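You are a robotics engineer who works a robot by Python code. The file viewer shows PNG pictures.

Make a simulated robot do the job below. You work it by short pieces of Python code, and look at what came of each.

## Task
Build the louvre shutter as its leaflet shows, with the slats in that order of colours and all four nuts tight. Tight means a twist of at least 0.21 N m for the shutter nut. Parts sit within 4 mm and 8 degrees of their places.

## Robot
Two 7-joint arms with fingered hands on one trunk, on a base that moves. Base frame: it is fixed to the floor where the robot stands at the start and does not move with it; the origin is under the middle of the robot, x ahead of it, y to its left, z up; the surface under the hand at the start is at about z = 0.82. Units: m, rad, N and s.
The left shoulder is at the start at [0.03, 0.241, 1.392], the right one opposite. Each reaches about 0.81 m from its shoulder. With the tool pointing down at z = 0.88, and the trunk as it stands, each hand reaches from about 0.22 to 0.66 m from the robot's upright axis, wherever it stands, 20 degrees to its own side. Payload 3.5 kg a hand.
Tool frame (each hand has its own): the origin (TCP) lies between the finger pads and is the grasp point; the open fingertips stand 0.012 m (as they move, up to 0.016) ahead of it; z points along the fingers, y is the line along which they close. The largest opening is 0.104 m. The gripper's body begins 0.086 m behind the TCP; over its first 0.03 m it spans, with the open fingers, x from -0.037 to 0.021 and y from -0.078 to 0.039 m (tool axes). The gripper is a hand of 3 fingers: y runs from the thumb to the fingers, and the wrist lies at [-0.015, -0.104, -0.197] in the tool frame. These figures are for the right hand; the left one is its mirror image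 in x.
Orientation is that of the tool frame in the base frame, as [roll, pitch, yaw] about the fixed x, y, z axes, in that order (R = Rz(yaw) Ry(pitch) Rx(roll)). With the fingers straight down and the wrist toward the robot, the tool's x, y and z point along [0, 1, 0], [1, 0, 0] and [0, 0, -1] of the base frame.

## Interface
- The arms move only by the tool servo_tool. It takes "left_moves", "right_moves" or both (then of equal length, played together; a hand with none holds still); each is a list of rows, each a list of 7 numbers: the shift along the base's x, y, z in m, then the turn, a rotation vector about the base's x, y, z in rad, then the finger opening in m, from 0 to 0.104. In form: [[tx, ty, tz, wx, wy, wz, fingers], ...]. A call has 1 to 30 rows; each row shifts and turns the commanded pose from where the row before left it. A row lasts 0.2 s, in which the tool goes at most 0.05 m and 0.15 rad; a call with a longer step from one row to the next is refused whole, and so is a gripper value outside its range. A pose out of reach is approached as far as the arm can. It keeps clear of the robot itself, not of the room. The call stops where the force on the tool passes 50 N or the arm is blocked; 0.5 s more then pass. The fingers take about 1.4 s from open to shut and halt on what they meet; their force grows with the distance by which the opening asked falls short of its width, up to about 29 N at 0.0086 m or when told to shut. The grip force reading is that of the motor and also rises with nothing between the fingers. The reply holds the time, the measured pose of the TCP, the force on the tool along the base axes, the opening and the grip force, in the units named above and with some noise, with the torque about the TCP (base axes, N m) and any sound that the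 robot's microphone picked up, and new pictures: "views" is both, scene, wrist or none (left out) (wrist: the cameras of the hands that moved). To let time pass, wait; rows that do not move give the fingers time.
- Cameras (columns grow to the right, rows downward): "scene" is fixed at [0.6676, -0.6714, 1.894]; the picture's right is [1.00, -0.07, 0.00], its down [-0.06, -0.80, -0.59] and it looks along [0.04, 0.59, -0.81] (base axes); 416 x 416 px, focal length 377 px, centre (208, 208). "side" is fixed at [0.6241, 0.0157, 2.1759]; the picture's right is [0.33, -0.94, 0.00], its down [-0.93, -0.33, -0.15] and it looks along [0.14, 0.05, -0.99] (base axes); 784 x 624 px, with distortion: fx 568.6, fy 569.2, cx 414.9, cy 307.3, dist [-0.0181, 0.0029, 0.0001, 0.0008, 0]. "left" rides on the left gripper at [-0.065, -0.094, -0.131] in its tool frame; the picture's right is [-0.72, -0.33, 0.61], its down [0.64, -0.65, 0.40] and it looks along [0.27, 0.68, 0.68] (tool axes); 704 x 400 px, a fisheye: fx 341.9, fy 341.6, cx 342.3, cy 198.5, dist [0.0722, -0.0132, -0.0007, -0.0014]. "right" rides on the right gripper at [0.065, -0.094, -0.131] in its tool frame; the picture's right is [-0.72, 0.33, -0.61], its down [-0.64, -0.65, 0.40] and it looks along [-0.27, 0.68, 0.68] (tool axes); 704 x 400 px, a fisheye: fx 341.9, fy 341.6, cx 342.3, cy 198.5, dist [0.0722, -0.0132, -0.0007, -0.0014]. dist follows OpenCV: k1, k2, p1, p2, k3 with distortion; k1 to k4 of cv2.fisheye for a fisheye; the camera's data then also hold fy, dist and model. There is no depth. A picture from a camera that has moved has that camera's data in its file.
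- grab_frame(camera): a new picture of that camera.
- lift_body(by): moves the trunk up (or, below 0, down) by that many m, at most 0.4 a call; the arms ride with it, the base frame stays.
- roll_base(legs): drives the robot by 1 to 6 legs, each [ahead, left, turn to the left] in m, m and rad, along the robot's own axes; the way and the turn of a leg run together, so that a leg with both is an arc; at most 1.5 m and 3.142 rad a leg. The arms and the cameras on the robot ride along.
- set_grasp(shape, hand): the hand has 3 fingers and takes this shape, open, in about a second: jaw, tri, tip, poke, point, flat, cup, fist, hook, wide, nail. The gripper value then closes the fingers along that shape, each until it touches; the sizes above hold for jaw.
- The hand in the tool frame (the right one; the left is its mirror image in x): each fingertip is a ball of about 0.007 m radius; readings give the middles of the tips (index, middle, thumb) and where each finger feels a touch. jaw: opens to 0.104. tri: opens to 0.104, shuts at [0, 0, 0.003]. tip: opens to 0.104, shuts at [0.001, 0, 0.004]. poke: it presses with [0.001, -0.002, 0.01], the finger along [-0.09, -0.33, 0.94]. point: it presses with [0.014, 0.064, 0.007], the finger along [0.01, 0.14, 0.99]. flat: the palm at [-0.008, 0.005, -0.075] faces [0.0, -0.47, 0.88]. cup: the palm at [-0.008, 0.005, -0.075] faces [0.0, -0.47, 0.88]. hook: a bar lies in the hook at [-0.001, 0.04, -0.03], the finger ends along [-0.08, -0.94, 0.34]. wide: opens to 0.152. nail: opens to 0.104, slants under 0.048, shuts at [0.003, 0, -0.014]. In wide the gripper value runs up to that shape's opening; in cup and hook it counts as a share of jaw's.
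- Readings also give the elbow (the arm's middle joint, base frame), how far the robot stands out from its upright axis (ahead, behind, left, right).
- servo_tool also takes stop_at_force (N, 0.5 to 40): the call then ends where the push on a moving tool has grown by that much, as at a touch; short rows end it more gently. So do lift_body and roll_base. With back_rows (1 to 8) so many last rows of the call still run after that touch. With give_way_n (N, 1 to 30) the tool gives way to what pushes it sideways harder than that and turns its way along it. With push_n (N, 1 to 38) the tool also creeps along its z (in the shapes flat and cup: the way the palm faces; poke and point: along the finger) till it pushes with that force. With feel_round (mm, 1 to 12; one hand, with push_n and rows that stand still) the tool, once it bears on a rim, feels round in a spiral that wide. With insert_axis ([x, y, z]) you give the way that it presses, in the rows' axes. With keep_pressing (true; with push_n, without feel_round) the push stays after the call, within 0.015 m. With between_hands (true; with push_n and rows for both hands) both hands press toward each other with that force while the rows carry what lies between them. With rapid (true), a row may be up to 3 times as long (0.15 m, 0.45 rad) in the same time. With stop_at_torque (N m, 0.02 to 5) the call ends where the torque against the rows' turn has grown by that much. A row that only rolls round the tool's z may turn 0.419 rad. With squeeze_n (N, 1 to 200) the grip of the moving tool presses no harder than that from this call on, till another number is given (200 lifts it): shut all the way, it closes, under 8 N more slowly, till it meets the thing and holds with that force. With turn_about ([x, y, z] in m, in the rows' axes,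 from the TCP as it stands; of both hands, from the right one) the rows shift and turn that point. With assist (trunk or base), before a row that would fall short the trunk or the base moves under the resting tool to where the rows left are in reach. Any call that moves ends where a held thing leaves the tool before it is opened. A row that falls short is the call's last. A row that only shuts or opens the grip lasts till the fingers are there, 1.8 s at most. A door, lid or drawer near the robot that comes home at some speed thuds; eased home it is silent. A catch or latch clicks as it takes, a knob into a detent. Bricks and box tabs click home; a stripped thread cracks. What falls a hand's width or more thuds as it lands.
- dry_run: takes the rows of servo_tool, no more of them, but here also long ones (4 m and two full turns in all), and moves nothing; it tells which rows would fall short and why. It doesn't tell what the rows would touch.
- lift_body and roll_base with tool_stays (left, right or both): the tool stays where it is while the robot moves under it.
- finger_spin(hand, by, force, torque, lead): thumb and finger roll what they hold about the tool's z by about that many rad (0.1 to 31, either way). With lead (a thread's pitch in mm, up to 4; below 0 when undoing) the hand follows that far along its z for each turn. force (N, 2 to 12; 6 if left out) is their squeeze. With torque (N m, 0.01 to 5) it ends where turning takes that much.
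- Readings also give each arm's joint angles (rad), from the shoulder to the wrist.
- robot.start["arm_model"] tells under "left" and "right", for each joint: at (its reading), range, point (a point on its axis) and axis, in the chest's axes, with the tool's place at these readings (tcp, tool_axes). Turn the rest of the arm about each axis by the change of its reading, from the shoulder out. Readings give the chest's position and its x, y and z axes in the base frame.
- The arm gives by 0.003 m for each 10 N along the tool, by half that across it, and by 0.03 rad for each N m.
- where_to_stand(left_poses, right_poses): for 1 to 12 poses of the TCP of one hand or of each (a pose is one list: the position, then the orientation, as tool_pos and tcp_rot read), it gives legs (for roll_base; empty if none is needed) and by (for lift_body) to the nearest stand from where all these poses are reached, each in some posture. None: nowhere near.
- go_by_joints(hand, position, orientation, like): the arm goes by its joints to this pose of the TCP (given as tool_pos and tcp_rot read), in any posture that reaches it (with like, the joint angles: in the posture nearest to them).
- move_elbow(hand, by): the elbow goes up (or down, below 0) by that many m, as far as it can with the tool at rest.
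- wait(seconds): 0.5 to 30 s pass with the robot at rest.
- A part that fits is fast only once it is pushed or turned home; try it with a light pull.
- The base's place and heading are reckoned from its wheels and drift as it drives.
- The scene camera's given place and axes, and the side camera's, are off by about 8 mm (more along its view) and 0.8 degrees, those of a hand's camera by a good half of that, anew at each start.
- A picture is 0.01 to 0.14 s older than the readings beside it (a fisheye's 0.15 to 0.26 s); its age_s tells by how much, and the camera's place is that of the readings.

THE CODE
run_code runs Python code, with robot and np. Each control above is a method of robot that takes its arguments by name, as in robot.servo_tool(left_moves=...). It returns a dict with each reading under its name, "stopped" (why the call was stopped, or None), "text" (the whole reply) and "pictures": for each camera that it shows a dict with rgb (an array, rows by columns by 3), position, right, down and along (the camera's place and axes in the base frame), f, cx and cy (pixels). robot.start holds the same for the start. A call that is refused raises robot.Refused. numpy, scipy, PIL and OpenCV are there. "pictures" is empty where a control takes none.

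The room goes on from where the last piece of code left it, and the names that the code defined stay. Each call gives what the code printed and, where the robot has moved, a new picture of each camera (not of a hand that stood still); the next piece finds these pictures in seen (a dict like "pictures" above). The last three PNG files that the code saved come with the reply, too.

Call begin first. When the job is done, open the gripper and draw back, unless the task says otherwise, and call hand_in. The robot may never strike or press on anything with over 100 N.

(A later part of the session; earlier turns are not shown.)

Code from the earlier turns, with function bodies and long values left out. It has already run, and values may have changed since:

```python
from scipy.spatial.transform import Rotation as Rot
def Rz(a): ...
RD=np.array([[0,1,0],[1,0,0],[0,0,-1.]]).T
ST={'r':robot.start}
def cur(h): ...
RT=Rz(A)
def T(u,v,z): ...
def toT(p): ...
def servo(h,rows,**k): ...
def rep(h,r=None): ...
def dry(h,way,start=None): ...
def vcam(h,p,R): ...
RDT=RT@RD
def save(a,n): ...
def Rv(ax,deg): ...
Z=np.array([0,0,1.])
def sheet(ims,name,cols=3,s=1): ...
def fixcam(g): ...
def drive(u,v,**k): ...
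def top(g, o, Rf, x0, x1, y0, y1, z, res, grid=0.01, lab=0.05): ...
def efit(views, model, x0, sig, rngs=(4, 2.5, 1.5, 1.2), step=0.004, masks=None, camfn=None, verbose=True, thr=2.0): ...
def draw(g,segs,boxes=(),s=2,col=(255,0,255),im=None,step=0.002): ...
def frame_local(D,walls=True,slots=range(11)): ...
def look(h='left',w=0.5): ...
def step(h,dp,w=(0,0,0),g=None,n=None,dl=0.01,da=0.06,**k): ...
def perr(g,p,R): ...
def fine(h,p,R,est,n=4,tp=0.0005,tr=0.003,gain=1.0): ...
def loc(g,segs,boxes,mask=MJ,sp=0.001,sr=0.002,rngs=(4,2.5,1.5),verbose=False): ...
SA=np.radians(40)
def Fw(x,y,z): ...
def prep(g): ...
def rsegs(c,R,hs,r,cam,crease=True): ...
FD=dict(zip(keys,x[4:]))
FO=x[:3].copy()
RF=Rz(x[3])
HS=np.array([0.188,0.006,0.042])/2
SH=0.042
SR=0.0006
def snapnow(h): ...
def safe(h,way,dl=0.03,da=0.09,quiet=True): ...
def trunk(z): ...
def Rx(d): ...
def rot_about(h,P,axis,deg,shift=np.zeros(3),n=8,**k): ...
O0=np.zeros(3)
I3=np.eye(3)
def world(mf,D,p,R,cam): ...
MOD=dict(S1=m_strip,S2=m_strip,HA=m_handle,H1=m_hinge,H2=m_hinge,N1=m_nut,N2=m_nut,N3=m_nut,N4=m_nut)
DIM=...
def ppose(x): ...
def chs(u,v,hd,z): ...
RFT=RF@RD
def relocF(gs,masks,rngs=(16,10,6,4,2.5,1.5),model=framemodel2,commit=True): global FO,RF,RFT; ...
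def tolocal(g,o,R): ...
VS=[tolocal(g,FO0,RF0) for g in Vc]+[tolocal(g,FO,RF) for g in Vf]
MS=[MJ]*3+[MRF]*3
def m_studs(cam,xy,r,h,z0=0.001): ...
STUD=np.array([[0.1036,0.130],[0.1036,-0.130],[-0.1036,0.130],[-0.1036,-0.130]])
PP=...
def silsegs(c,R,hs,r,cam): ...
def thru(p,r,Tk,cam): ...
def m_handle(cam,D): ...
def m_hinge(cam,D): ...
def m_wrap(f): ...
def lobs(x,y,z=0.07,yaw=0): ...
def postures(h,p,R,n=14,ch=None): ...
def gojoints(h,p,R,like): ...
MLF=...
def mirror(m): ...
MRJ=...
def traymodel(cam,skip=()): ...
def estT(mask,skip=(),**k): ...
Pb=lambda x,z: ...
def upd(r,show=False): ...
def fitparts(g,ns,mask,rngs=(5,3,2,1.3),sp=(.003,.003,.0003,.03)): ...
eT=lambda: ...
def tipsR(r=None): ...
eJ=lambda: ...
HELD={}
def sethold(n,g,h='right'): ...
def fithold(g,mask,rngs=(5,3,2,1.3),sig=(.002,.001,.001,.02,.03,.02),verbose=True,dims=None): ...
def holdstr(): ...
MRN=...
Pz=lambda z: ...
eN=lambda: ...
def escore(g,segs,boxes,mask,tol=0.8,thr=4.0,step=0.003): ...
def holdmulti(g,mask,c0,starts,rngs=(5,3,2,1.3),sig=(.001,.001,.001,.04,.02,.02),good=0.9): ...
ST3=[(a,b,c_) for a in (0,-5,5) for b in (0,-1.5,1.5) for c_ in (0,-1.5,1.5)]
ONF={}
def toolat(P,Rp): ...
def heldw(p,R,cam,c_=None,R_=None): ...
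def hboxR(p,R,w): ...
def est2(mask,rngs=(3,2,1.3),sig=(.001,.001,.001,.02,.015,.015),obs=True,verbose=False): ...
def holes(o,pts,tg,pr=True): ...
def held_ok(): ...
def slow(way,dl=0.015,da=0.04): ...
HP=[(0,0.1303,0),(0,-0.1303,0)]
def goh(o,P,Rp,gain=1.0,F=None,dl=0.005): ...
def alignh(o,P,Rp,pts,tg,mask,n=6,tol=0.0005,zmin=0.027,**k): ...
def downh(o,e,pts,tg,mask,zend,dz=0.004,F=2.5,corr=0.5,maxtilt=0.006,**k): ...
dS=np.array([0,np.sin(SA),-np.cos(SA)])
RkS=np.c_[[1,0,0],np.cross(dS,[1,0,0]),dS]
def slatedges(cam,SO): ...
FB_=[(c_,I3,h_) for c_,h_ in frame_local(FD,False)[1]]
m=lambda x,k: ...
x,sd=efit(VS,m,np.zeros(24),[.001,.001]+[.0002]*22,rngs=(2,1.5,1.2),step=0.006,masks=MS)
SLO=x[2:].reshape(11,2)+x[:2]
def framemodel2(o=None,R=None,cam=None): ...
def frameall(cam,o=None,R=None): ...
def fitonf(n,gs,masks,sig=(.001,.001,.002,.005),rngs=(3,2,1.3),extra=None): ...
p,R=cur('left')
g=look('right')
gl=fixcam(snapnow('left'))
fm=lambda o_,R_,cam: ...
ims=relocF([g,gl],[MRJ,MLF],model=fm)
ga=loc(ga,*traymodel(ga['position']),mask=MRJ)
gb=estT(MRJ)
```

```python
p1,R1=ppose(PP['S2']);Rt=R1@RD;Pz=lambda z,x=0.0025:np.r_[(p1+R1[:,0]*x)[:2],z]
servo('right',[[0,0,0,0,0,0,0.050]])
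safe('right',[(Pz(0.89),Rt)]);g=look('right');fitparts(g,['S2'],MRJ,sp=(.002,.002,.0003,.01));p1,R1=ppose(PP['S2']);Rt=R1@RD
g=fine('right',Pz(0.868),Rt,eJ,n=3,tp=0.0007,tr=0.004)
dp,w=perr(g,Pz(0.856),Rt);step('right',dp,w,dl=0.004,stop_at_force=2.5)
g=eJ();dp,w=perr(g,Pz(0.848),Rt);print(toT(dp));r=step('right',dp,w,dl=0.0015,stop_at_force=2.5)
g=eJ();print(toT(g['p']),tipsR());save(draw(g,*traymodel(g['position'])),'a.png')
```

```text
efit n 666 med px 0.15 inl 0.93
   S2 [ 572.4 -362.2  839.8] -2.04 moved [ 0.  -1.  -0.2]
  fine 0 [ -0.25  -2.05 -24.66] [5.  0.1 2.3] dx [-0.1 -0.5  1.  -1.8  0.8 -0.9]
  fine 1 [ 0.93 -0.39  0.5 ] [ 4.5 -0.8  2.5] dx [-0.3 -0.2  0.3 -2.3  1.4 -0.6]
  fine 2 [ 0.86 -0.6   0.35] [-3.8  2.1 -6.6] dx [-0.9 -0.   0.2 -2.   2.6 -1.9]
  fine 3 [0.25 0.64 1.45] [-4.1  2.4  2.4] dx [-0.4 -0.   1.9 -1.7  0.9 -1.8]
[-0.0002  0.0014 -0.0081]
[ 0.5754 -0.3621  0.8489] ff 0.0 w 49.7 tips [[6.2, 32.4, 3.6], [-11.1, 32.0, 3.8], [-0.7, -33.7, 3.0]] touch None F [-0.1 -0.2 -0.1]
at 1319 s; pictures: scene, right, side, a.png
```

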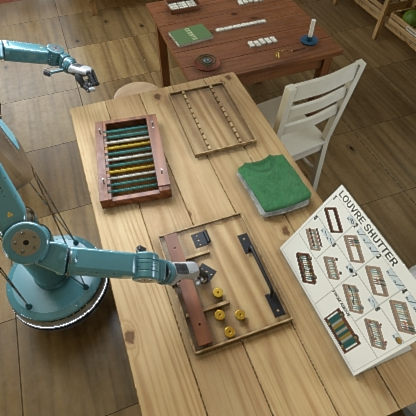

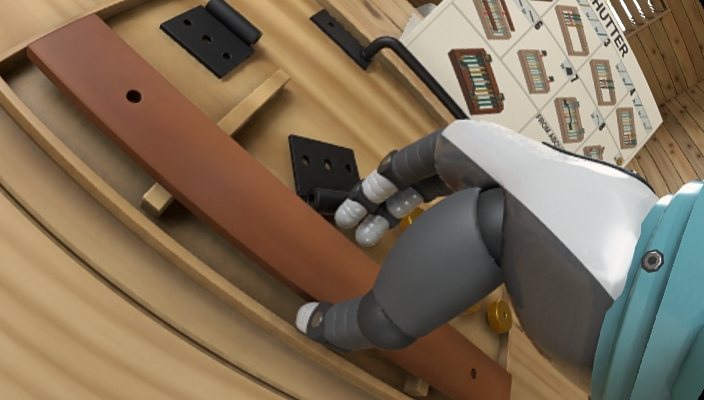

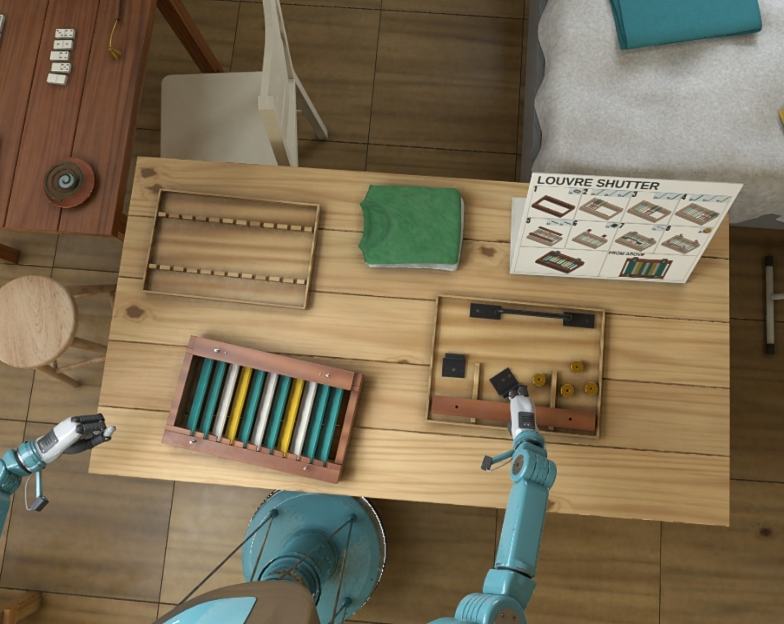

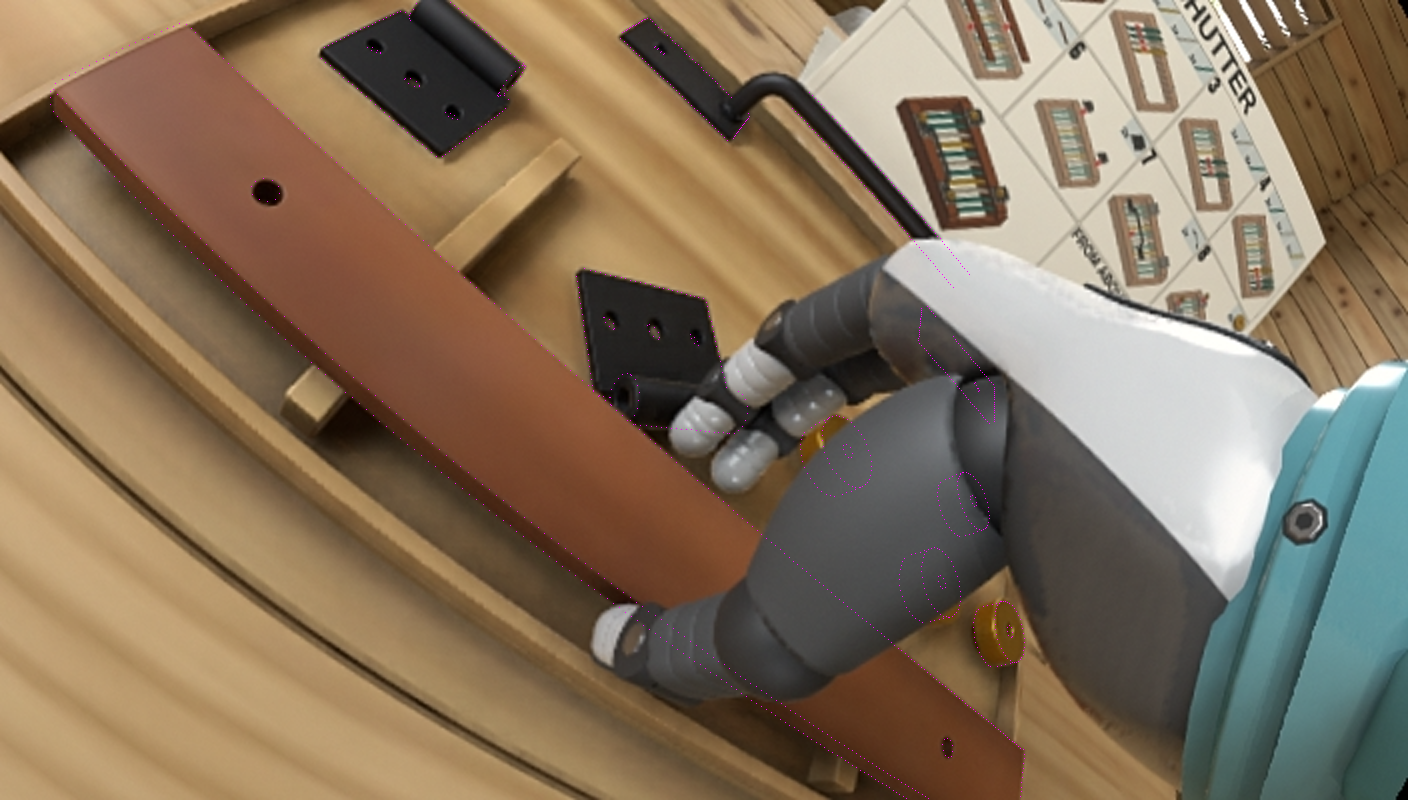

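```python
r=step('right',-Z*0.0016+R1[:,0]*0.0005,n=2,stop_at_force=2);g=eJ();print(toT(g['p']),tipsR())
r=servo('right',[[0,0,0,0,0,0,0.046],[0,0,0,0,0,0,0.0],[0,0,0,0,0,0,0.0]],squeeze_n=6);g=look('right');print(tipsR())
PP['S2'][0]+=0.003;fitparts(g,['S2'],MRJ);sethold('S2',g);print(holdstr())
step('right',[0,0,0.008],dl=0.002)
for i in range(2):
    g=look('right',1.0);print(tipsR());s,im=holdmulti(g,MRJ,HELD['c'],[tuple(np.degrees(Rot.from_matrix(HELD['R']@RD.T).as_rotvec()))]+ST3[:18],good=0.85)
save(im,'a.png')
```

```text
[ 0.5759 -0.3611  0.848 ] ff 0.1 w 49.7 tips [[6.2, 32.4, 3.6], [-11.1, 32.0, 3.8], [-0.7, -33.7, 3.0]] touch None F [-0.2 -0.  -0.3]
ff 6.4 w 36.6 tips [[5.7, 22.6, 4.1], [-10.7, 21.6, 3.5], [0.8, -30.6, 3.8]] touch [[5.9, 17.1, 4.6], [-10.7, 16.9, 4.1], [-0.5, -24.7, 2.1]] F [-0.5  0.4  0.2]
efit n 491 med px 0.27 inl 0.76
   S2 [ 576.3 -363.5  839.1] -1.67 moved [ 0.9 -1.3 -0.7]
c [-2.2  0.6  8.4] rot [ 0.06  0.15 -0.45]
ff 6.3 w 36.1 tips [[5.7, 22.6, 4.1], [-10.7, 21.6, 3.5], [-1.2, -31.2, 2.7]] touch [[6.0, 16.8, 4.3], [-10.1, 17.1, 3.9], [-1.6, -24.9, 2.4]] F [-0.1 -0.1 -0.8]
  held 0.46 c [-3.3 -1.3  9. ] rot [-2.94  1.27  0.51]
ff 5.8 w 36.1 tips [[5.7, 22.6, 4.1], [-10.7, 21.6, 3.5], [-1.2, -31.2, 2.7]] touch [[6.1, 16.8, 4.1], [-11.0, 17.1, 4.1], [-1.6, -25.1, 3.1]] F [ 0.1 -0.1 -0.6]
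  held 0.92 c [-1.8 -3.7  9.1] rot [-0.98  0.74 -0.29]
at 1326 s; pictures: scene, right, side, a.png
```

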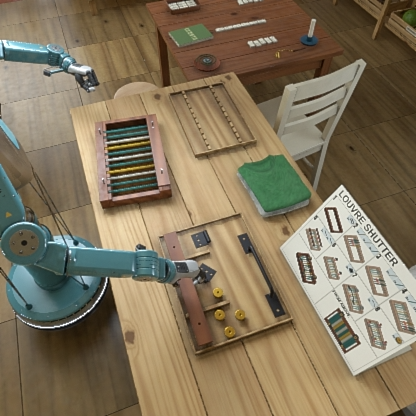

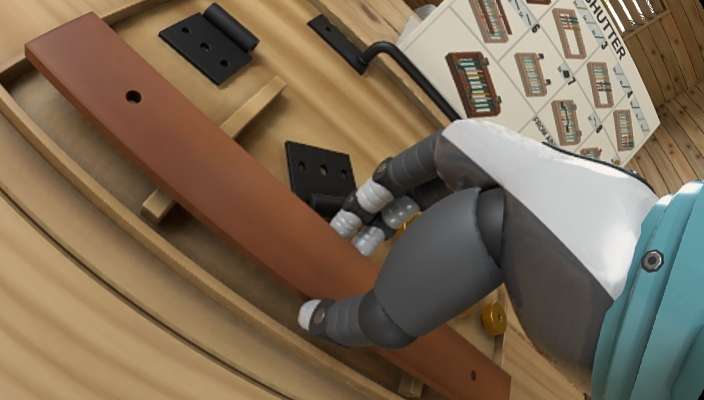

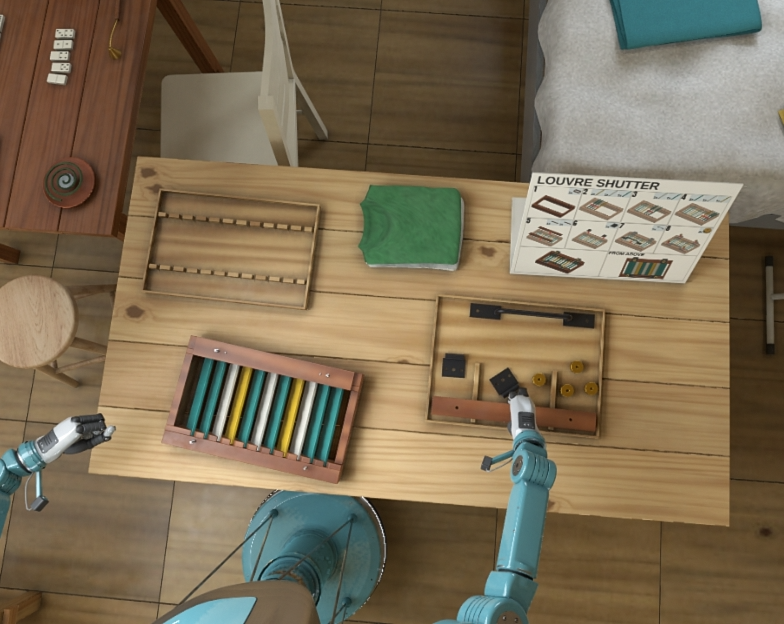

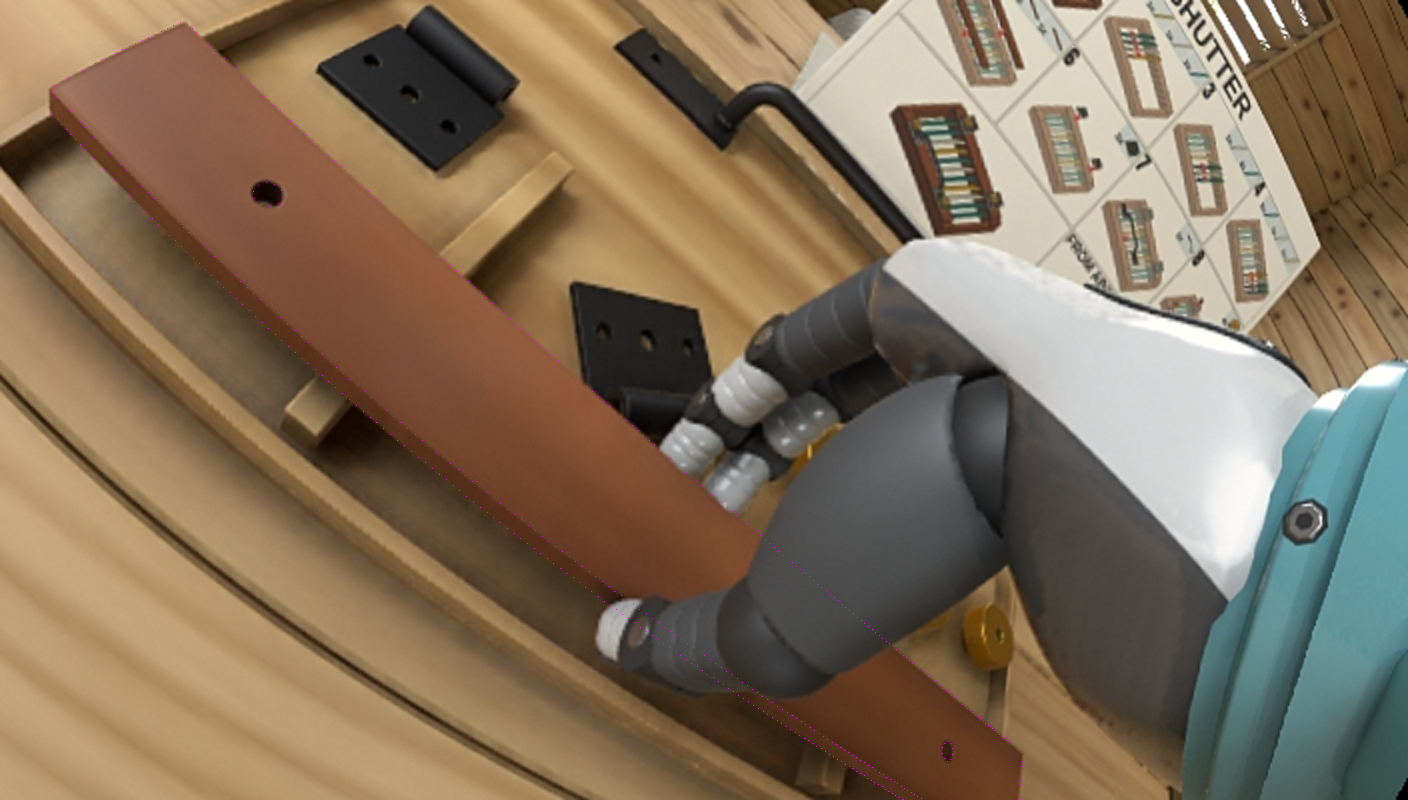

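```python
PP.pop('S2')
p,R=cur('right');Ptop,Rtop=toolat(Fw(-0.1036,0,0.046),RF)
way=[(p+[0,0,0.035],R),(T(0.54,-0.22,0.918),R),(T(0.47,-0.02,0.922),Rv(Z,-4)@R),(Ptop,Rtop)]
slow(way);print(tipsR());rep('right')
g=look('right');s,im=holdmulti(g,MRJ,HELD['c'],[tuple(np.degrees(Rot.from_matrix(HELD['R']@RD.T).as_rotvec()))]+ST3[:18],good=0.8)
o=est2(MRJ,verbose=True);e=holes(o,HP,STUD[2:])
if min(o['sc'])>0.6:
    goh(o,Fw(-0.1036,0,0.036),RF);o=est2(MRJ);e=holes(o,HP,STUD[2:])
    o,e=alignh(o,Fw(-0.1036,0,0.0305),RF@Rx(-0.4),HP,STUD[2:],MRJ)
sheet(o['ims'],'a.png',1,0.8)
```

```text
ff 6.6 w 36.1 tips [[5.7, 22.6, 4.1], [-9.9, 22.0, 4.5], [0.5, -30.7, 3.6]] touch [[5.7, 17.1, 3.9], [-10.9, 16.1, 4.1], [1.0, -25.0, 3.2]] F [ 0.2 -0.9 -0.2]
right T [0.4466 0.2267 0.9218] rpy [-3.124  0.008  1.687] F [ 0.2 -0.9 -0.2] w 0.0361 ff 6.6 q [0.122, -0.007, -0.691, 1.906, -0.55, -1.709, 1.059]
  held 0.92 c [-0.7 -4.1  9.4] rot [-0.81  1.86  2.33]
efit n 2387 med px 0.21 inl 0.88
  [0.90 0.99] holes [[4.6, 3.1, 48.8], [-1.8, 2.7, 43.5]] rot [ 1.2  0.6 -1.4] | c [-0.4 -4.   9.5] rot [-0.68  1.49  1.56] F [-0.2  0.2 -1.2]
  [0.31 0.49] holes [[-1.5, -1.8, 34.7], [-0.2, -2.4, 33.0]] rot [ 0.4 -1.7  0.3] | c [-1.1 -4.5 10. ] rot [-2.45  1.93  1.03] F [ 0.1  0.2 -0.4]
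  [0.22 0.22] holes [[-1.1, -1.4, 31.6], [1.0, -2.0, 34.1]] rot [-0.5 -0.3  0.5] | c [-2.  -5.1  9.3] rot [-2.77  1.7   0.84] F [ 0.1  0.2 -0.8]
Traceback (most recent call last):
  File "code157", line 9, in <module>
    o,e=alignh(o,Fw(-0.1036,0,0.0305),RF@Rx(-0.4),HP,STUD[2:],MRJ)
        ~~~~~~^^^^^^^^^^^^^^^^^^^^^^^^^^^^^^^^^^^^^^^^^^^^^^^^^^^^
  File "code148", line 7, in alignh
    if min(o['sc'])<0.55: sheet(o['ims'],'a.png',1);raise RuntimeError('poor fit')
                                                    ^^^^^^^^^^^^^^^^^^^^^^^^^^^^^^
RuntimeError: poor fit
at 1340 s; pictures: scene, right, side, a.png
```

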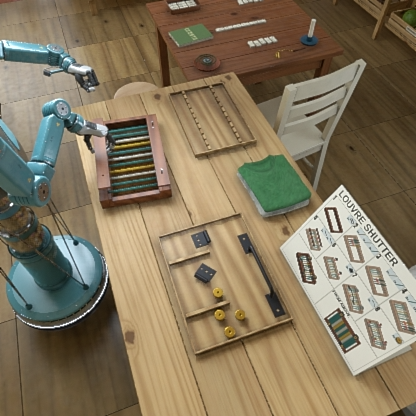

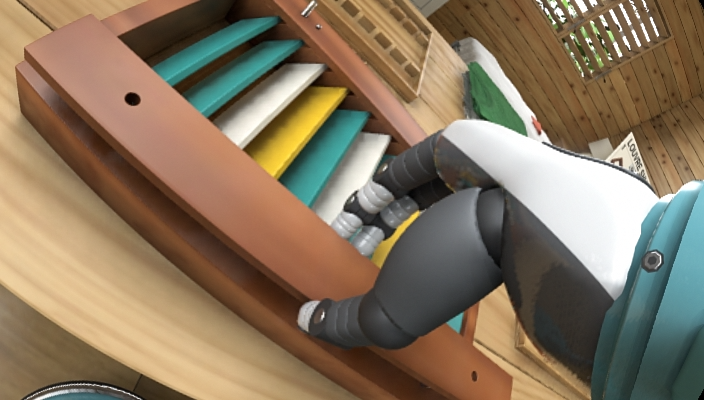

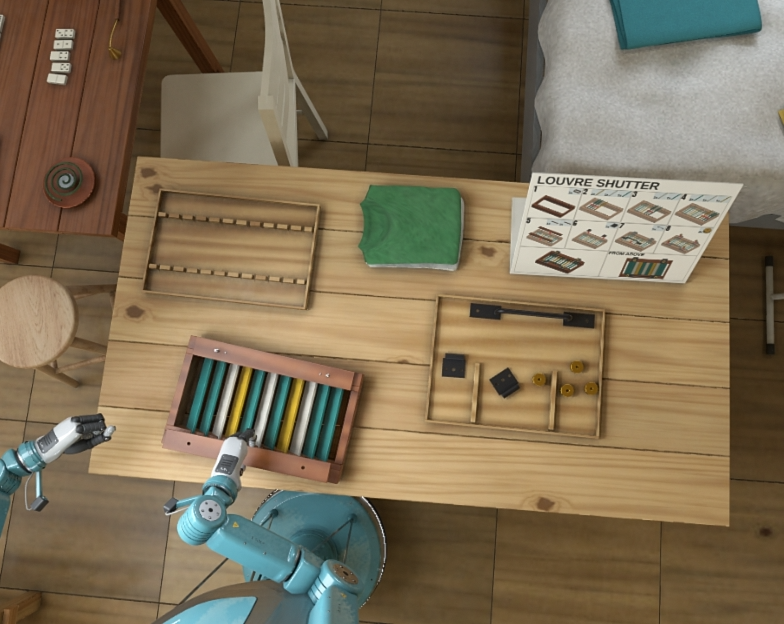

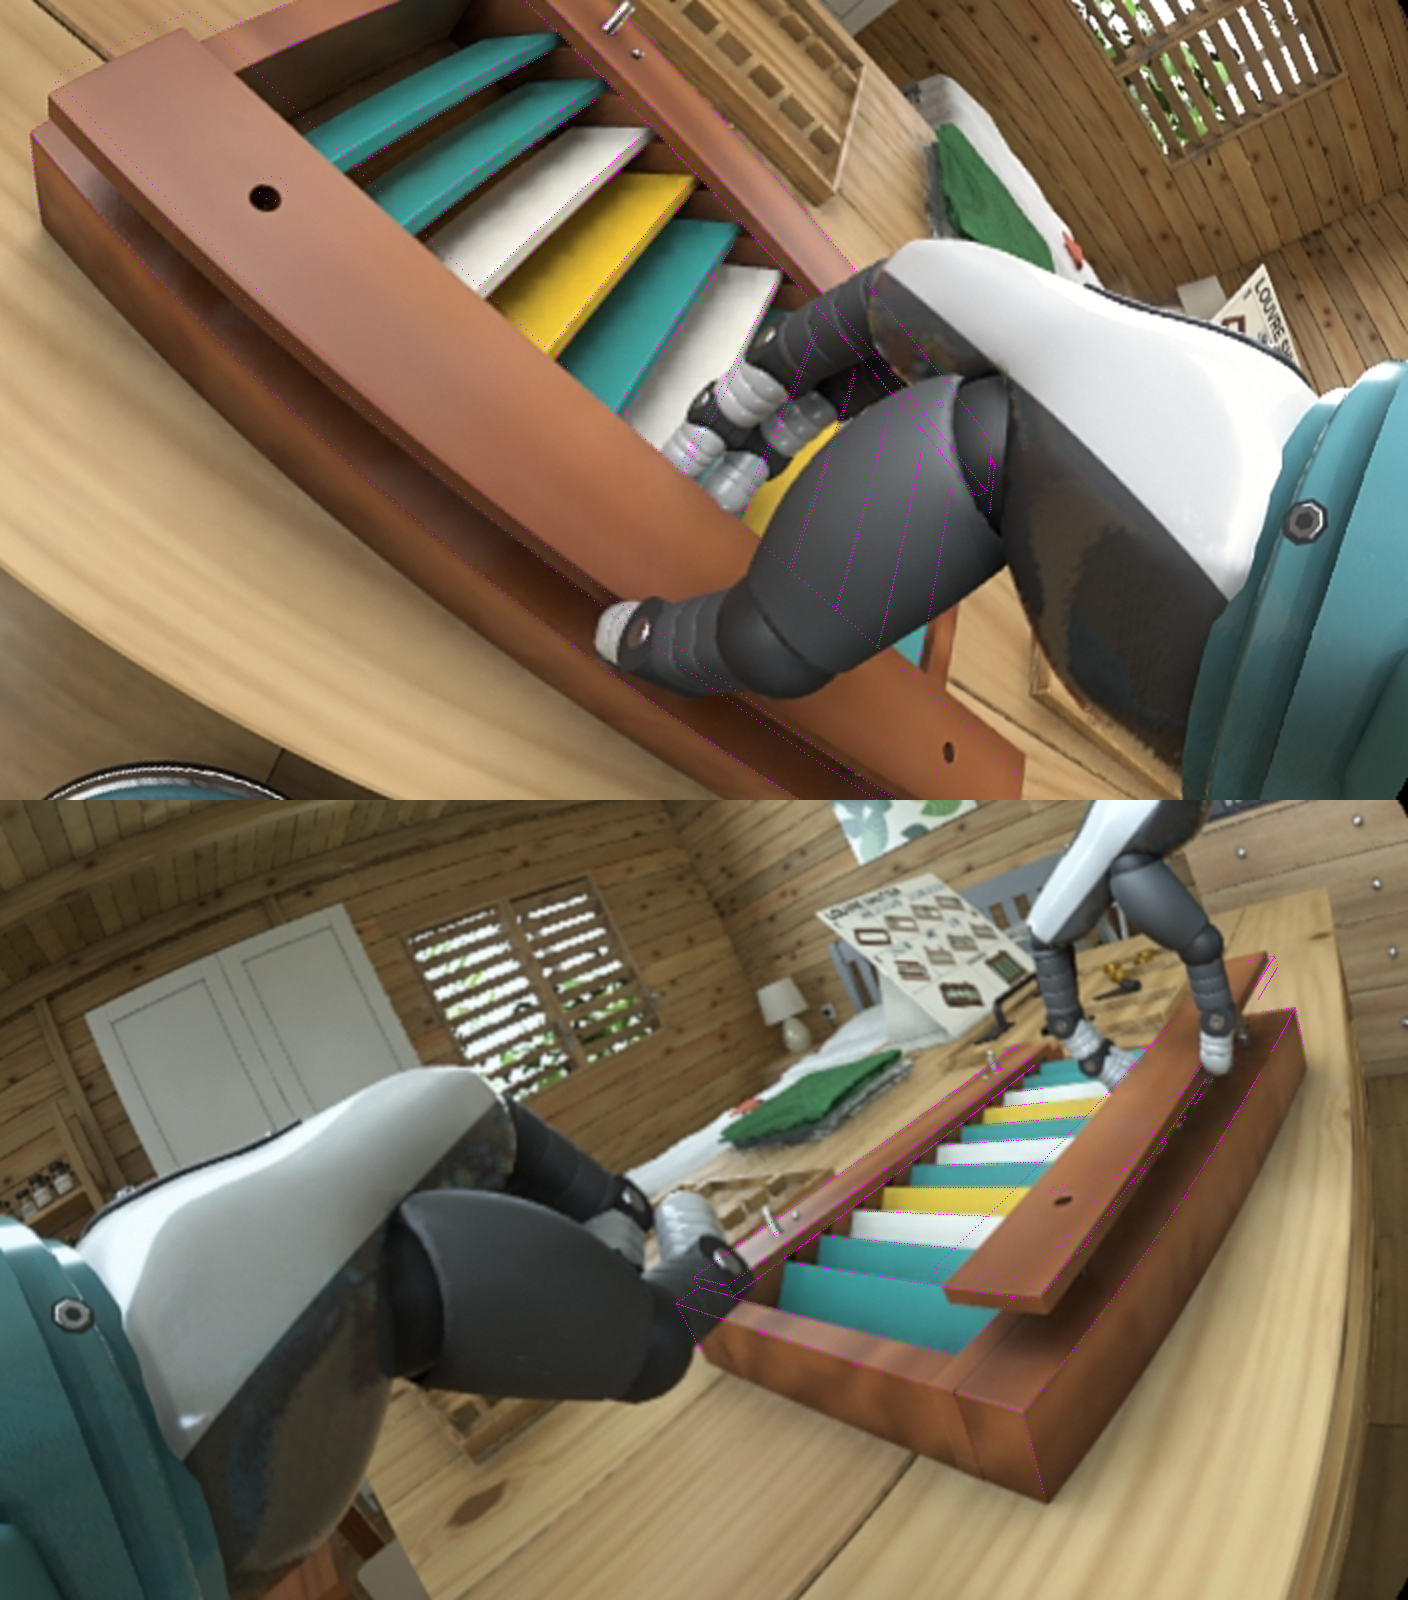

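```python
def hscore(g,mask):
    v=dict(vcam(g['hand'],np.zeros(3),I3),rgb=g['rgb'],f32b=prep(g));return escore(v,*world(MOD[HELD['n']],DIM[HELD['n']],HELD['c'],HELD['R'],v['position']),mask)
def retrack(g,mask,good=0.8):
    r0=np.degrees(Rot.from_matrix(HELD['R']@HELD.get('R0',RD).T).as_rotvec());c0=HELD.get('cgood',HELD['c']);r0=HELD.get('rgood',r0)
    st=[(r0[0],r0[1]+b,r0[2]+a,dx,0,0) for dx in (0,1.5,-1.5) for b in (0,-1,1) for a in (0,-1.2,1.2,-2.4,2.4)]
    s,im=holdmulti(g,mask,c0,st,rngs=(4,2.5,1.3),sig=(.001,.0007,.0007,.02,.015,.015),good=good);return s
_est2=est2
def est2(mask,good=0.75,**k):
    c_,R_=HELD['c'].copy(),HELD['R'].copy();o=_est2(mask,**k)
    if o['sc'][0]<good:
        HELD.update(c=c_,R=R_);retrack(o,mask);o=_est2(mask,**k)
    if o['sc'][0]>=good: HELD['cgood']=HELD['c'].copy();HELD['rgood']=np.degrees(Rot.from_matrix(HELD['R']@HELD.get('R0',RD).T).as_rotvec())
    return o
HELD['cgood']=np.array([-0.001,-0.004,0.0093]);HELD['rgood']=np.array([-0.8,1.0,0.3])
step('right',[0,0,0.003],n=1,squeeze_n=5)
o=est2(MRJ);e=holes(o,HP,STUD[2:]);print(tipsR())
sheet(o['ims'],'a.png',1,0.6)
```

```text
held 0.93 c [-1.5 -4.1  9.4] rot [-0.74 -1.06  1.5 ]
  [0.95 0.98] holes [[1.7, 0.7, 26.4], [0.7, 0.6, 42.7]] rot [-3.6  1.7 -0.3] | c [-0.7 -4.   9.6] rot [-0.65 -1.27  1.63] F [ 0.2 -0.2 -0.7]
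ff 4.9 w 35.6 tips [[5.7, 22.6, 4.1], [-9.9, 22.0, 4.5], [1.3, -31.3, 3.5]] touch [[6.0, 17.5, 3.6], [-10.1, 16.0, 3.2], [1.1, -25.7, 3.7]] F [ 0.1 -0.2 -0.7]
at 1342 s; pictures: scene, side, a.png
```

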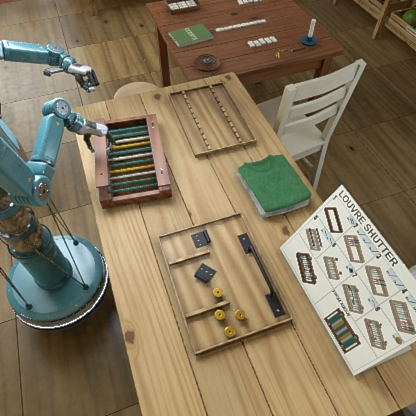

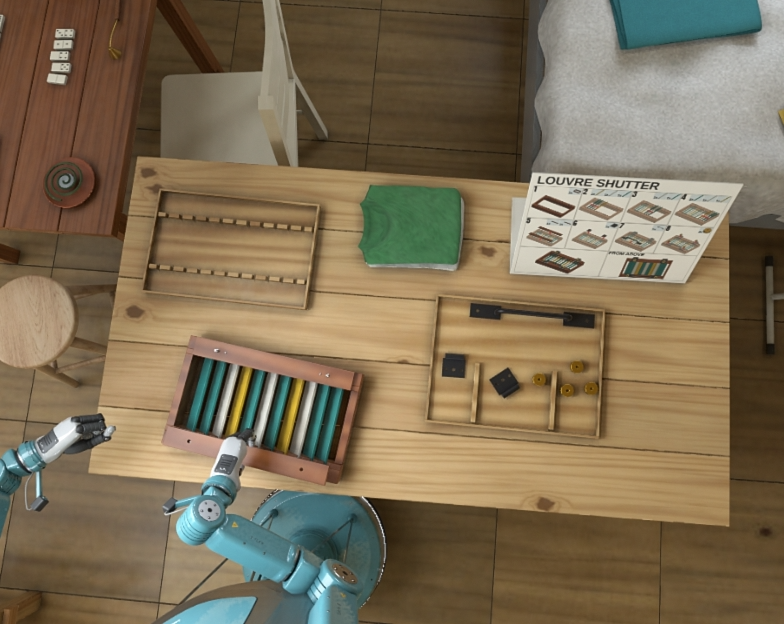

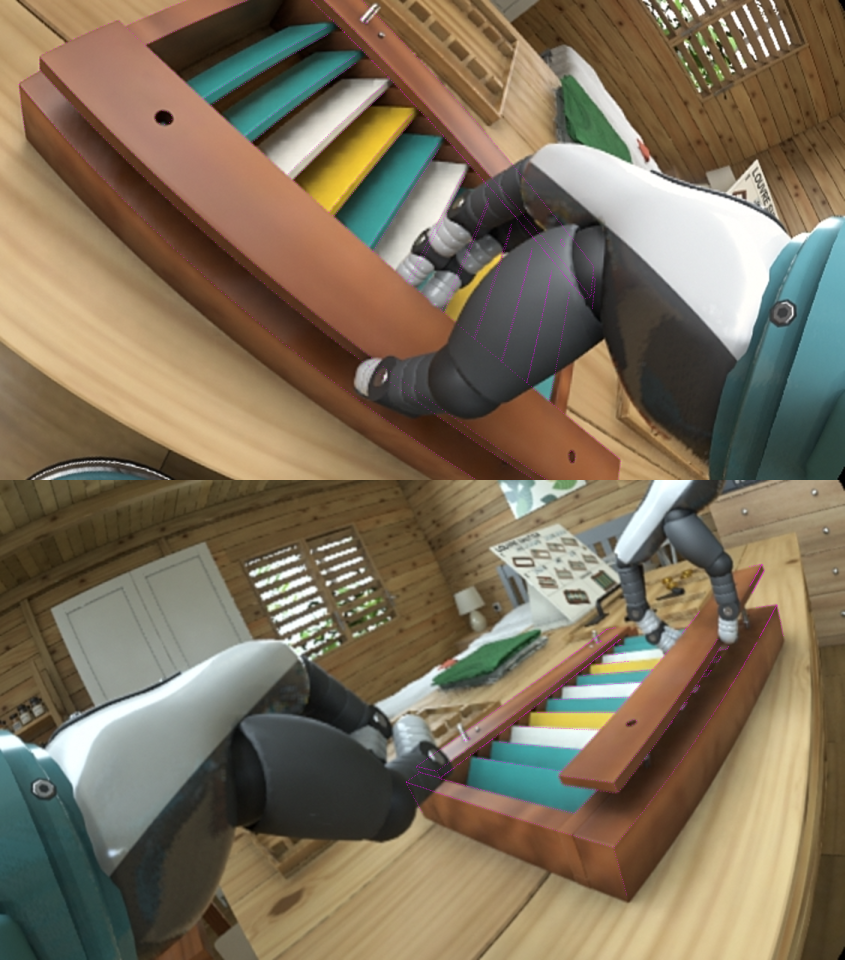

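```python
def pose2(tg,zl,zr,hy=0.1303):
    a=np.arcsin((zl-zr)/(2*hy));return Fw(tg[0][0],0,(zl+zr)/2),RF@Rx(np.degrees(a))
def thread(o,e,pts,tg,mask,z0=0.0,ztip=0.026,stage=0,**k):
    if stage<1:
        for i in range(8):
            goh(o,*pose2(tg,ztip+0.003,ztip+0.013),1 if i==0 else 0.7,F=3,dl=0.003);held_ok();o=est2(mask,**k);e=holes(o,pts,tg)
            if min(o['sc'])<0.55: sheet(o['ims'],'a.png',1);raise RuntimeError('poor fit')
            if np.linalg.norm(e[0,:2])<0.0007 and e[0,2]<ztip+0.005: break
        else: raise RuntimeError('left not aligned')
        step('right',RF@np.r_[-e[0,:2]*0.5,ztip-0.006-e[0,2]],dl=0.002,stop_at_force=2.5);held_ok();o=est2(mask,**k);e=holes(o,pts,tg)
    if e[0,2]>ztip-0.003 or min(o['sc'])<0.55: sheet(o['ims'],'a.png',1);raise RuntimeError('left not on')
    for i in range(8):
        if np.linalg.norm(e[1,:2])<0.0007 and e[1,2]<ztip+0.005: break
        goh(o,*pose2(tg,ztip-0.007,ztip+0.003),0.9 if i==0 else 0.7,F=3,dl=0.003);held_ok();o=est2(mask,**k);e=holes(o,pts,tg)
        if min(o['sc'])<0.55: sheet(o['ims'],'a.png',1);raise RuntimeError('poor fit')
    else: raise RuntimeError('right not aligned')
    P=Fw(tg[0][0],tg[0][1],e[0,2]);a=np.degrees((e[1,2]-e[0,2]-0.002)/0.26)
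    rot_about('right',P,RF[:,0],a,-Z*0.001,n=4,stop_at_force=2.5);held_ok();o=est2(mask,**k);e=holes(o,pts,tg)
    if e[1,2]>ztip-0.002: sheet(o['ims'],'a.png',1);raise RuntimeError('right not on')
    return o,e
o,e=thread(o,e,HP,STUD[2:],MRJ)
sheet(o['ims'],'a.png',1,0.6)
```

```text
held 0.91 c [-0.8 -3.9  9.5] rot [-0.84 -1.91  0.68]
  [0.96 0.96] holes [[-1.6, -0.2, 27.0], [1.7, -0.4, 41.1]] rot [-3.1  0.3  0.7] | c [-1.  -3.9  9.6] rot [-0.49 -1.82  0.59] F [-0.3  0.1 -0.5]
  [0.96 0.98] holes [[-0.5, -0.3, 28.7], [0.6, -0.7, 38.9]] rot [-2.2  0.1  0.2] | c [-1.  -3.9  9.6] rot [-0.5  -1.82  0.55] F [-0.   0.1 -0.7]
  [0.92 0.98] holes [[-0.8, -0.8, 20.4], [0.3, -1.2, 30.9]] rot [-2.3  0.1  0.3] | c [-1.1 -3.8  9.6] rot [-0.53 -1.86  0.55] F [-0.2  0.2 -1. ]
  held 0.92 c [-2.  -3.9  9.7] rot [0.16 0.05 0.72]
  [0.94 0.97] holes [[-0.7, 0.2, 24.8], [-1.0, -0.4, 22.6]] rot [ 0.5  0.8 -0.1] | c [-1.4 -3.8  9.9] rot [0.19 0.91 0.84] F [ 0.2  0.5 -1. ]
  [0.92 0.99] holes [[-0.2, 0.3, 20.8], [-0.5, -0.2, 27.4]] rot [-1.4  0.  -0.1] | c [-1.2 -3.8  9.8] rot [0.18 0.55 0.86] F [-0.1 -0.  -0.6]
  [0.94 0.93] holes [[-0.6, 0.5, 18.0], [-0.1, -0.0, 23.8]] rot [-1.3 -0.   0.1] | c [-1.4 -3.8  9.8] rot [0.22 0.22 0.7 ] F [ 0.  -0.2 -0.6]
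at 1351 s; pictures: scene, right, side, a.png
```

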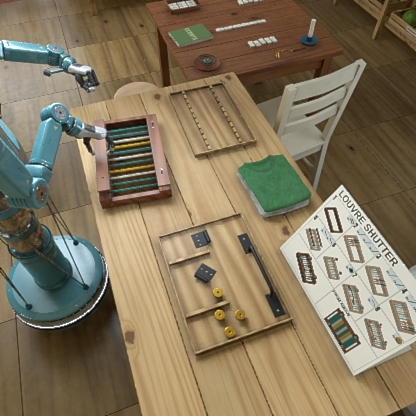

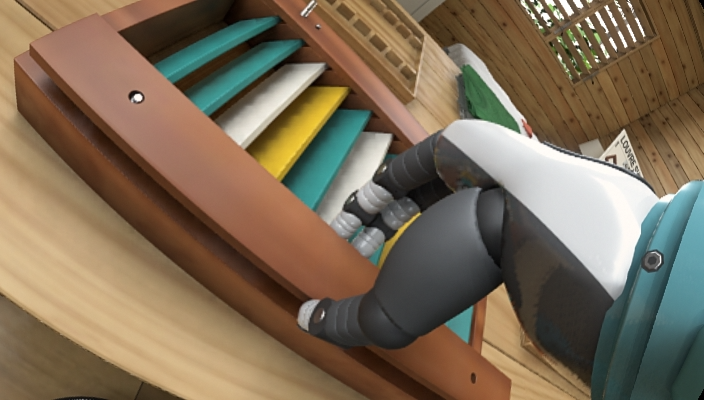

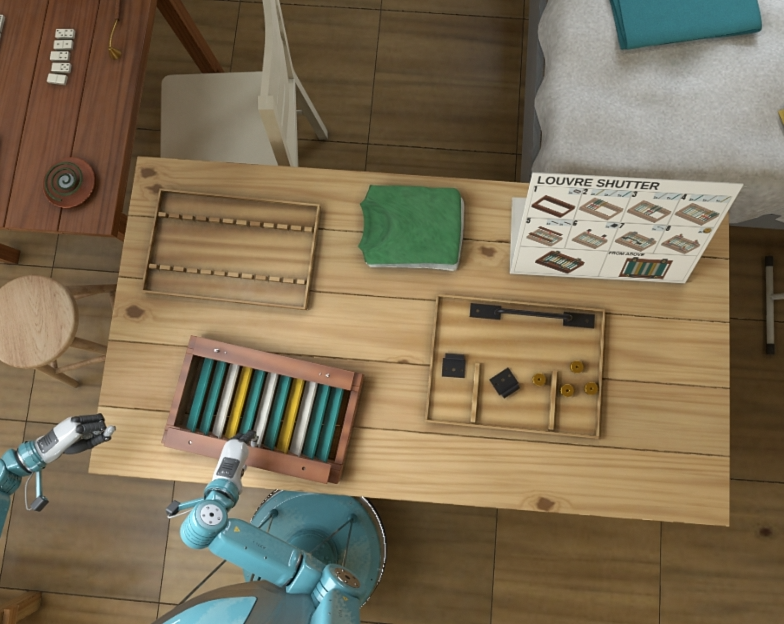

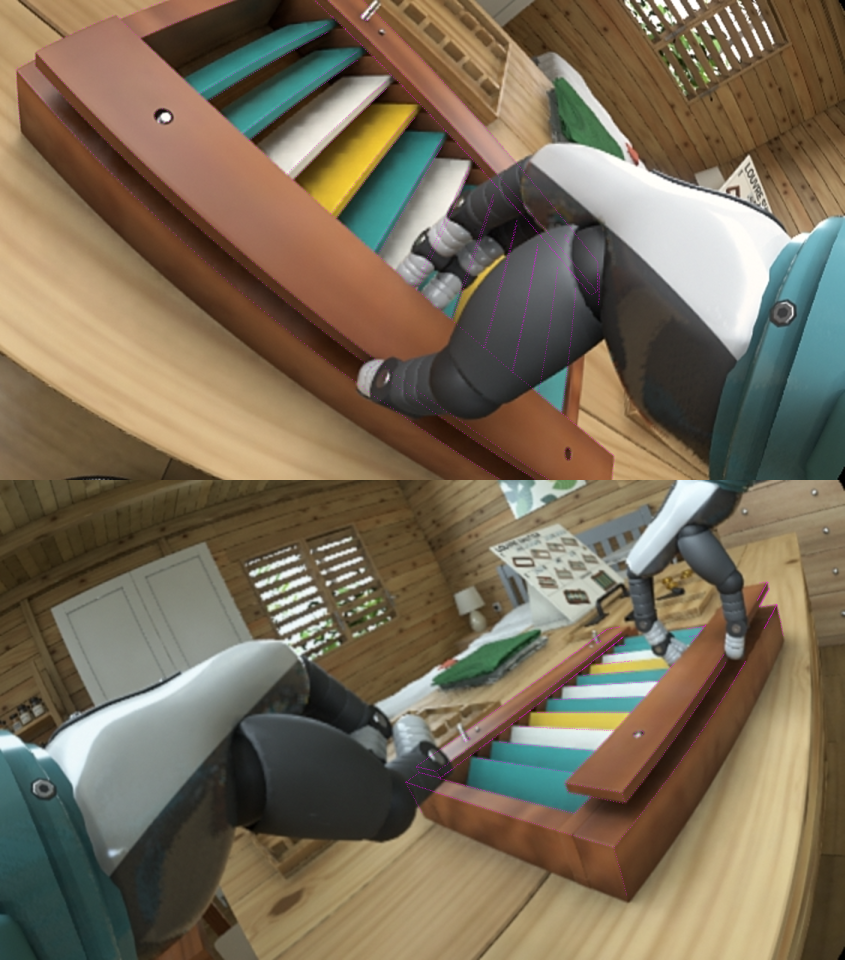

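```python
r=step('right',-Z*0.008,RF[:,0]*np.radians(0.8),dl=0.002,stop_at_force=3);o=est2(MRJ);e=holes(o,HP,STUD[2:])
if e[1,2]<0.018:
    r=step('right',-Z*(e[:,2].mean()-0.002),RF[:,0]*(e[1,2]-e[0,2])/0.26*0.7,dl=0.002,stop_at_force=3);o=est2(MRJ);e=holes(o,HP,STUD[2:])
sheet(o['ims'],'a.png',1,0.6)
```

```text
[0.90 0.87] holes [[-1.1, 0.3, 14.3], [-0.6, -0.3, 10.0]] rot [ 0.9 -0.7  0.1] | c [-1.3 -4.2  9.3] rot [-0.24  1.53  0.53] F [-0.1 -0.1 -0.8]
  [0.81 0.85] holes [[-0.4, 0.8, 1.2], [0.0, 0.2, 3.4]] rot [-0.5 -0.7  0.1] | c [-1.  -4.   9.5] rot [-0.35  0.6   0.61] F [-0.5 -0.5 -0.9]
at 1355 s; pictures: scene, right, side, a.png
```

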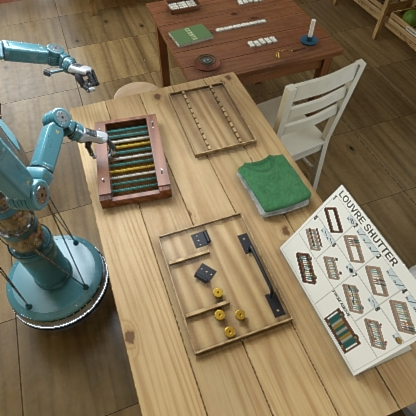

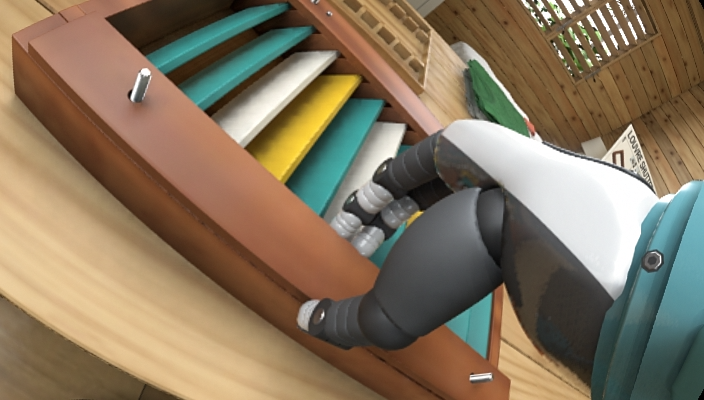

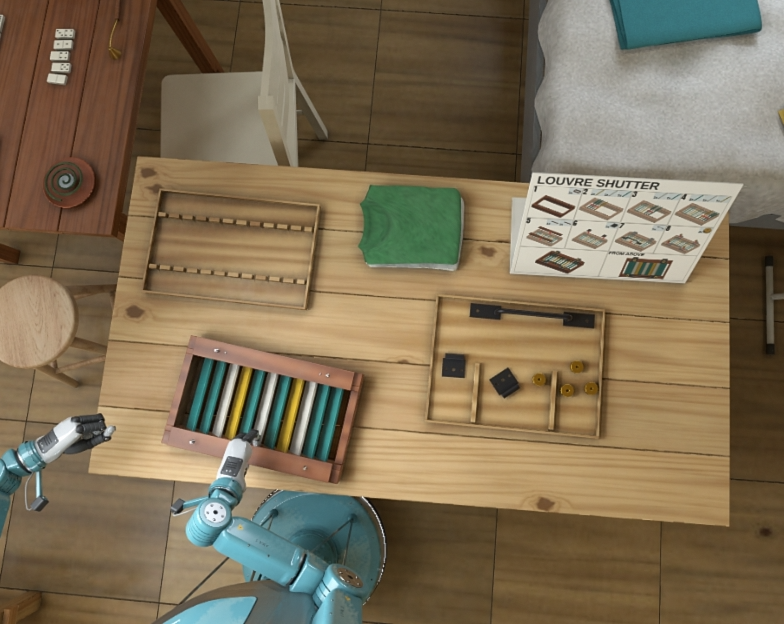

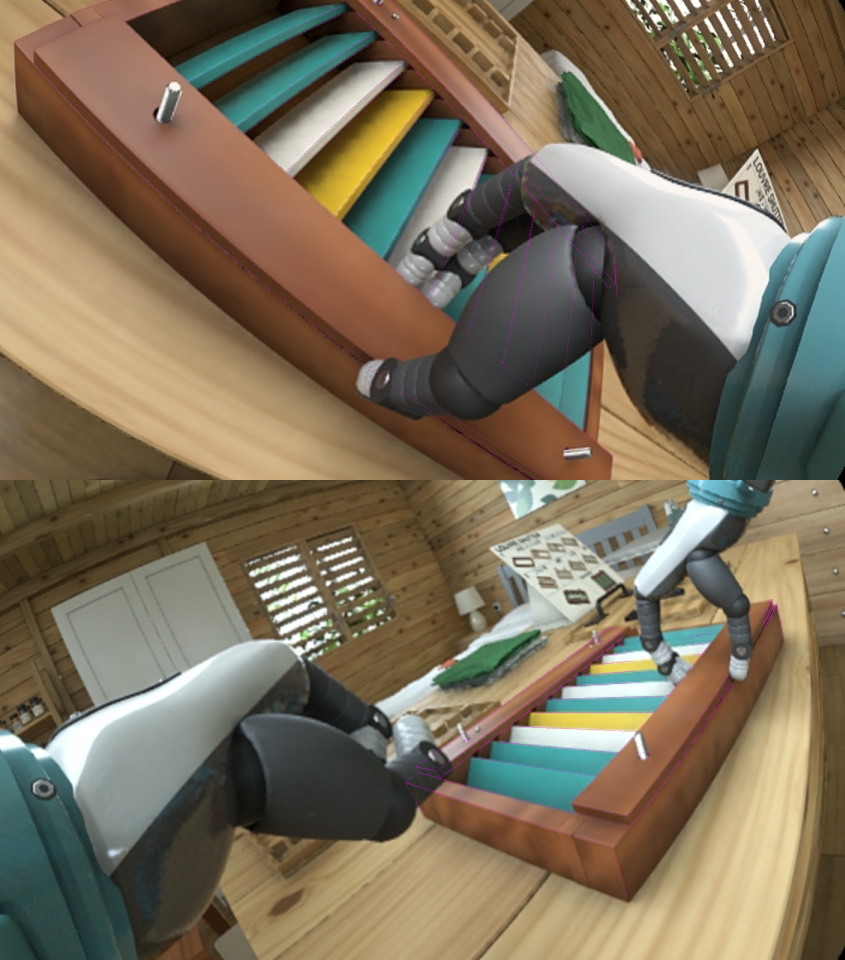

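```python
servo('right',[[0,0,0,0,0,0,w_] for w_ in (0.042,0.047,0.052)]);upd(robot.wait(seconds=0.5));print(tipsR())
step('right',[0,0,0.02],dl=0.005);step('right',[0,0,0.04],dl=0.02)
ONF['S2']=(-0.1038,0.0,0,0)
def estF2(h,mask,extra=(),**k):
    g=look(h);S,B=frameall(g['position']);return loc(g,S,B+list(extra),mask=mask,**k)
g=estF2('right',MRJ);gl=estF2('left',MLF,hboxR(*cur('right'),0.052))
sheet(fitonf('S2',[g,gl],[MRJ,MLF],extra=[[],hboxR(*cur('right'),0.052)]),'a.png',1,0.7)
R90=Rv(Z,90)
ph1,Rh1=ppose(PP['H1']);ph2,Rh2=ppose(PP['H2'])
TG3=[('H1p',ph1+Rh1@[0.03,0,0.011],R90@Rh1@RD),('H1p+',ph1+Rh1@[0.03,0,0.09],R90@Rh1@RD),('H2p',ph2+Rh2@[0.03,0,0.011],R90@Rh2@RD),('H2p+',ph2+Rh2@[0.03,0,0.09],R90@Rh2@RD),('mid',T(0.66,-0.08,0.93),R90@RDT),('HL',Fw(0.133,0.13,0.02),R90@RFT),('HL+',Fw(0.133,0.13,0.07),R90@RFT),('HR',Fw(0.133,-0.13,0.02),R90@RFT),('HR+',Fw(0.133,-0.13,0.07),R90@RFT)]
for u,v,hd,z in ((0.176,0.169,22,1.31),(0.176,0.169,22,1.36),(0.176,0.10,22,1.33),(0.176,0.05,22,1.33),(0.176,0.10,10,1.33)):
    ch=chs(u,v,hd,z);out=[]
    for n,p,R in TG3:
        b=postures('right',p,R,6,ch);out.append('%s:%s'%(n,('%.2f/e%.1f/z%.2f'%(b[0][0],b[0][1][3],b[0][2][3][2])) if b else 'X'))
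    print(u,v,hd,z,' '.join(out))
```

```text
ff 0.2 w 51.4 tips [[6.2, 33.1, 4.2], [-10.1, 33.4, 3.5], [0.4, -33.6, 2.6]] touch None F [-0.4 -0.3  0. ]
efit n 3034 med px 0.24 inl 0.84
  on frame S2 [-102.89   -0.03   -0.39] yaw,roll,pitch [ 0.09 -0.03 -0.51] [ 0.6 -0.1  0.1  0.2  2.2  1.4  0.2 -0.  -0.1 -0.5  0.4  0.7]
0.176 0.169 22 1.31 H1p:0.57/e0.6/z1.19 H1p+:0.59/e1.0/z1.19 H2p:0.66/e1.6/z1.08 H2p+:0.66/e1.8/z1.08 mid:0.92/e1.6/z1.21 HL:0.75/e1.1/z1.17 HL+:0.81/e1.2/z1.18 HR:0.82/e1.7/z1.13 HR+:0.70/e1.8/z1.17
0.176 0.169 22 1.36 H1p:X H1p+:0.71/e0.8/z1.24 H2p:0.78/e1.4/z1.11 H2p+:0.73/e1.7/z1.09 mid:0.87/e1.5/z1.20 HL:0.52/e0.9/z1.15 HL+:0.76/e1.1/z1.24 HR:0.97/e1.5/z1.17 HR+:0.77/e1.7/z1.13
0.176 0.1 22 1.33 H1p:0.83/e0.9/z1.19 H1p+:1.00/e1.2/z1.26 H2p:0.68/e1.7/z1.05 H2p+:0.56/e2.0/z1.06 mid:0.88/e1.6/z1.24 HL:0.42/e0.6/z1.20 HL+:0.51/e0.9/z1.25 HR:0.90/e1.6/z1.16 HR+:0.77/e1.7/z1.11
0.176 0.05 22 1.33 H1p:0.95/e1.0/z1.17 H1p+:1.05/e1.3/z1.27 H2p:0.67/e1.8/z1.15 H2p+:0.47/e2.0/z1.31 mid:0.85/e1.7/z1.19 HL:X HL+:0.20/e0.3/z1.23 HR:0.96/e1.6/z1.12 HR+:0.83/e1.7/z1.11
0.176 0.1 10 1.33 H1p:0.38/e0.4/z1.15 H1p+:0.86/e0.9/z1.25 H2p:0.88/e1.6/z1.18 H2p+:0.56/e1.8/z1.05 mid:1.02/e1.4/z1.21 HL:X HL+:X HR:0.94/e1.4/z1.13 HR+:1.00/e1.5/z1.19
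at 1361 s; pictures: scene, right, side, a.png
```

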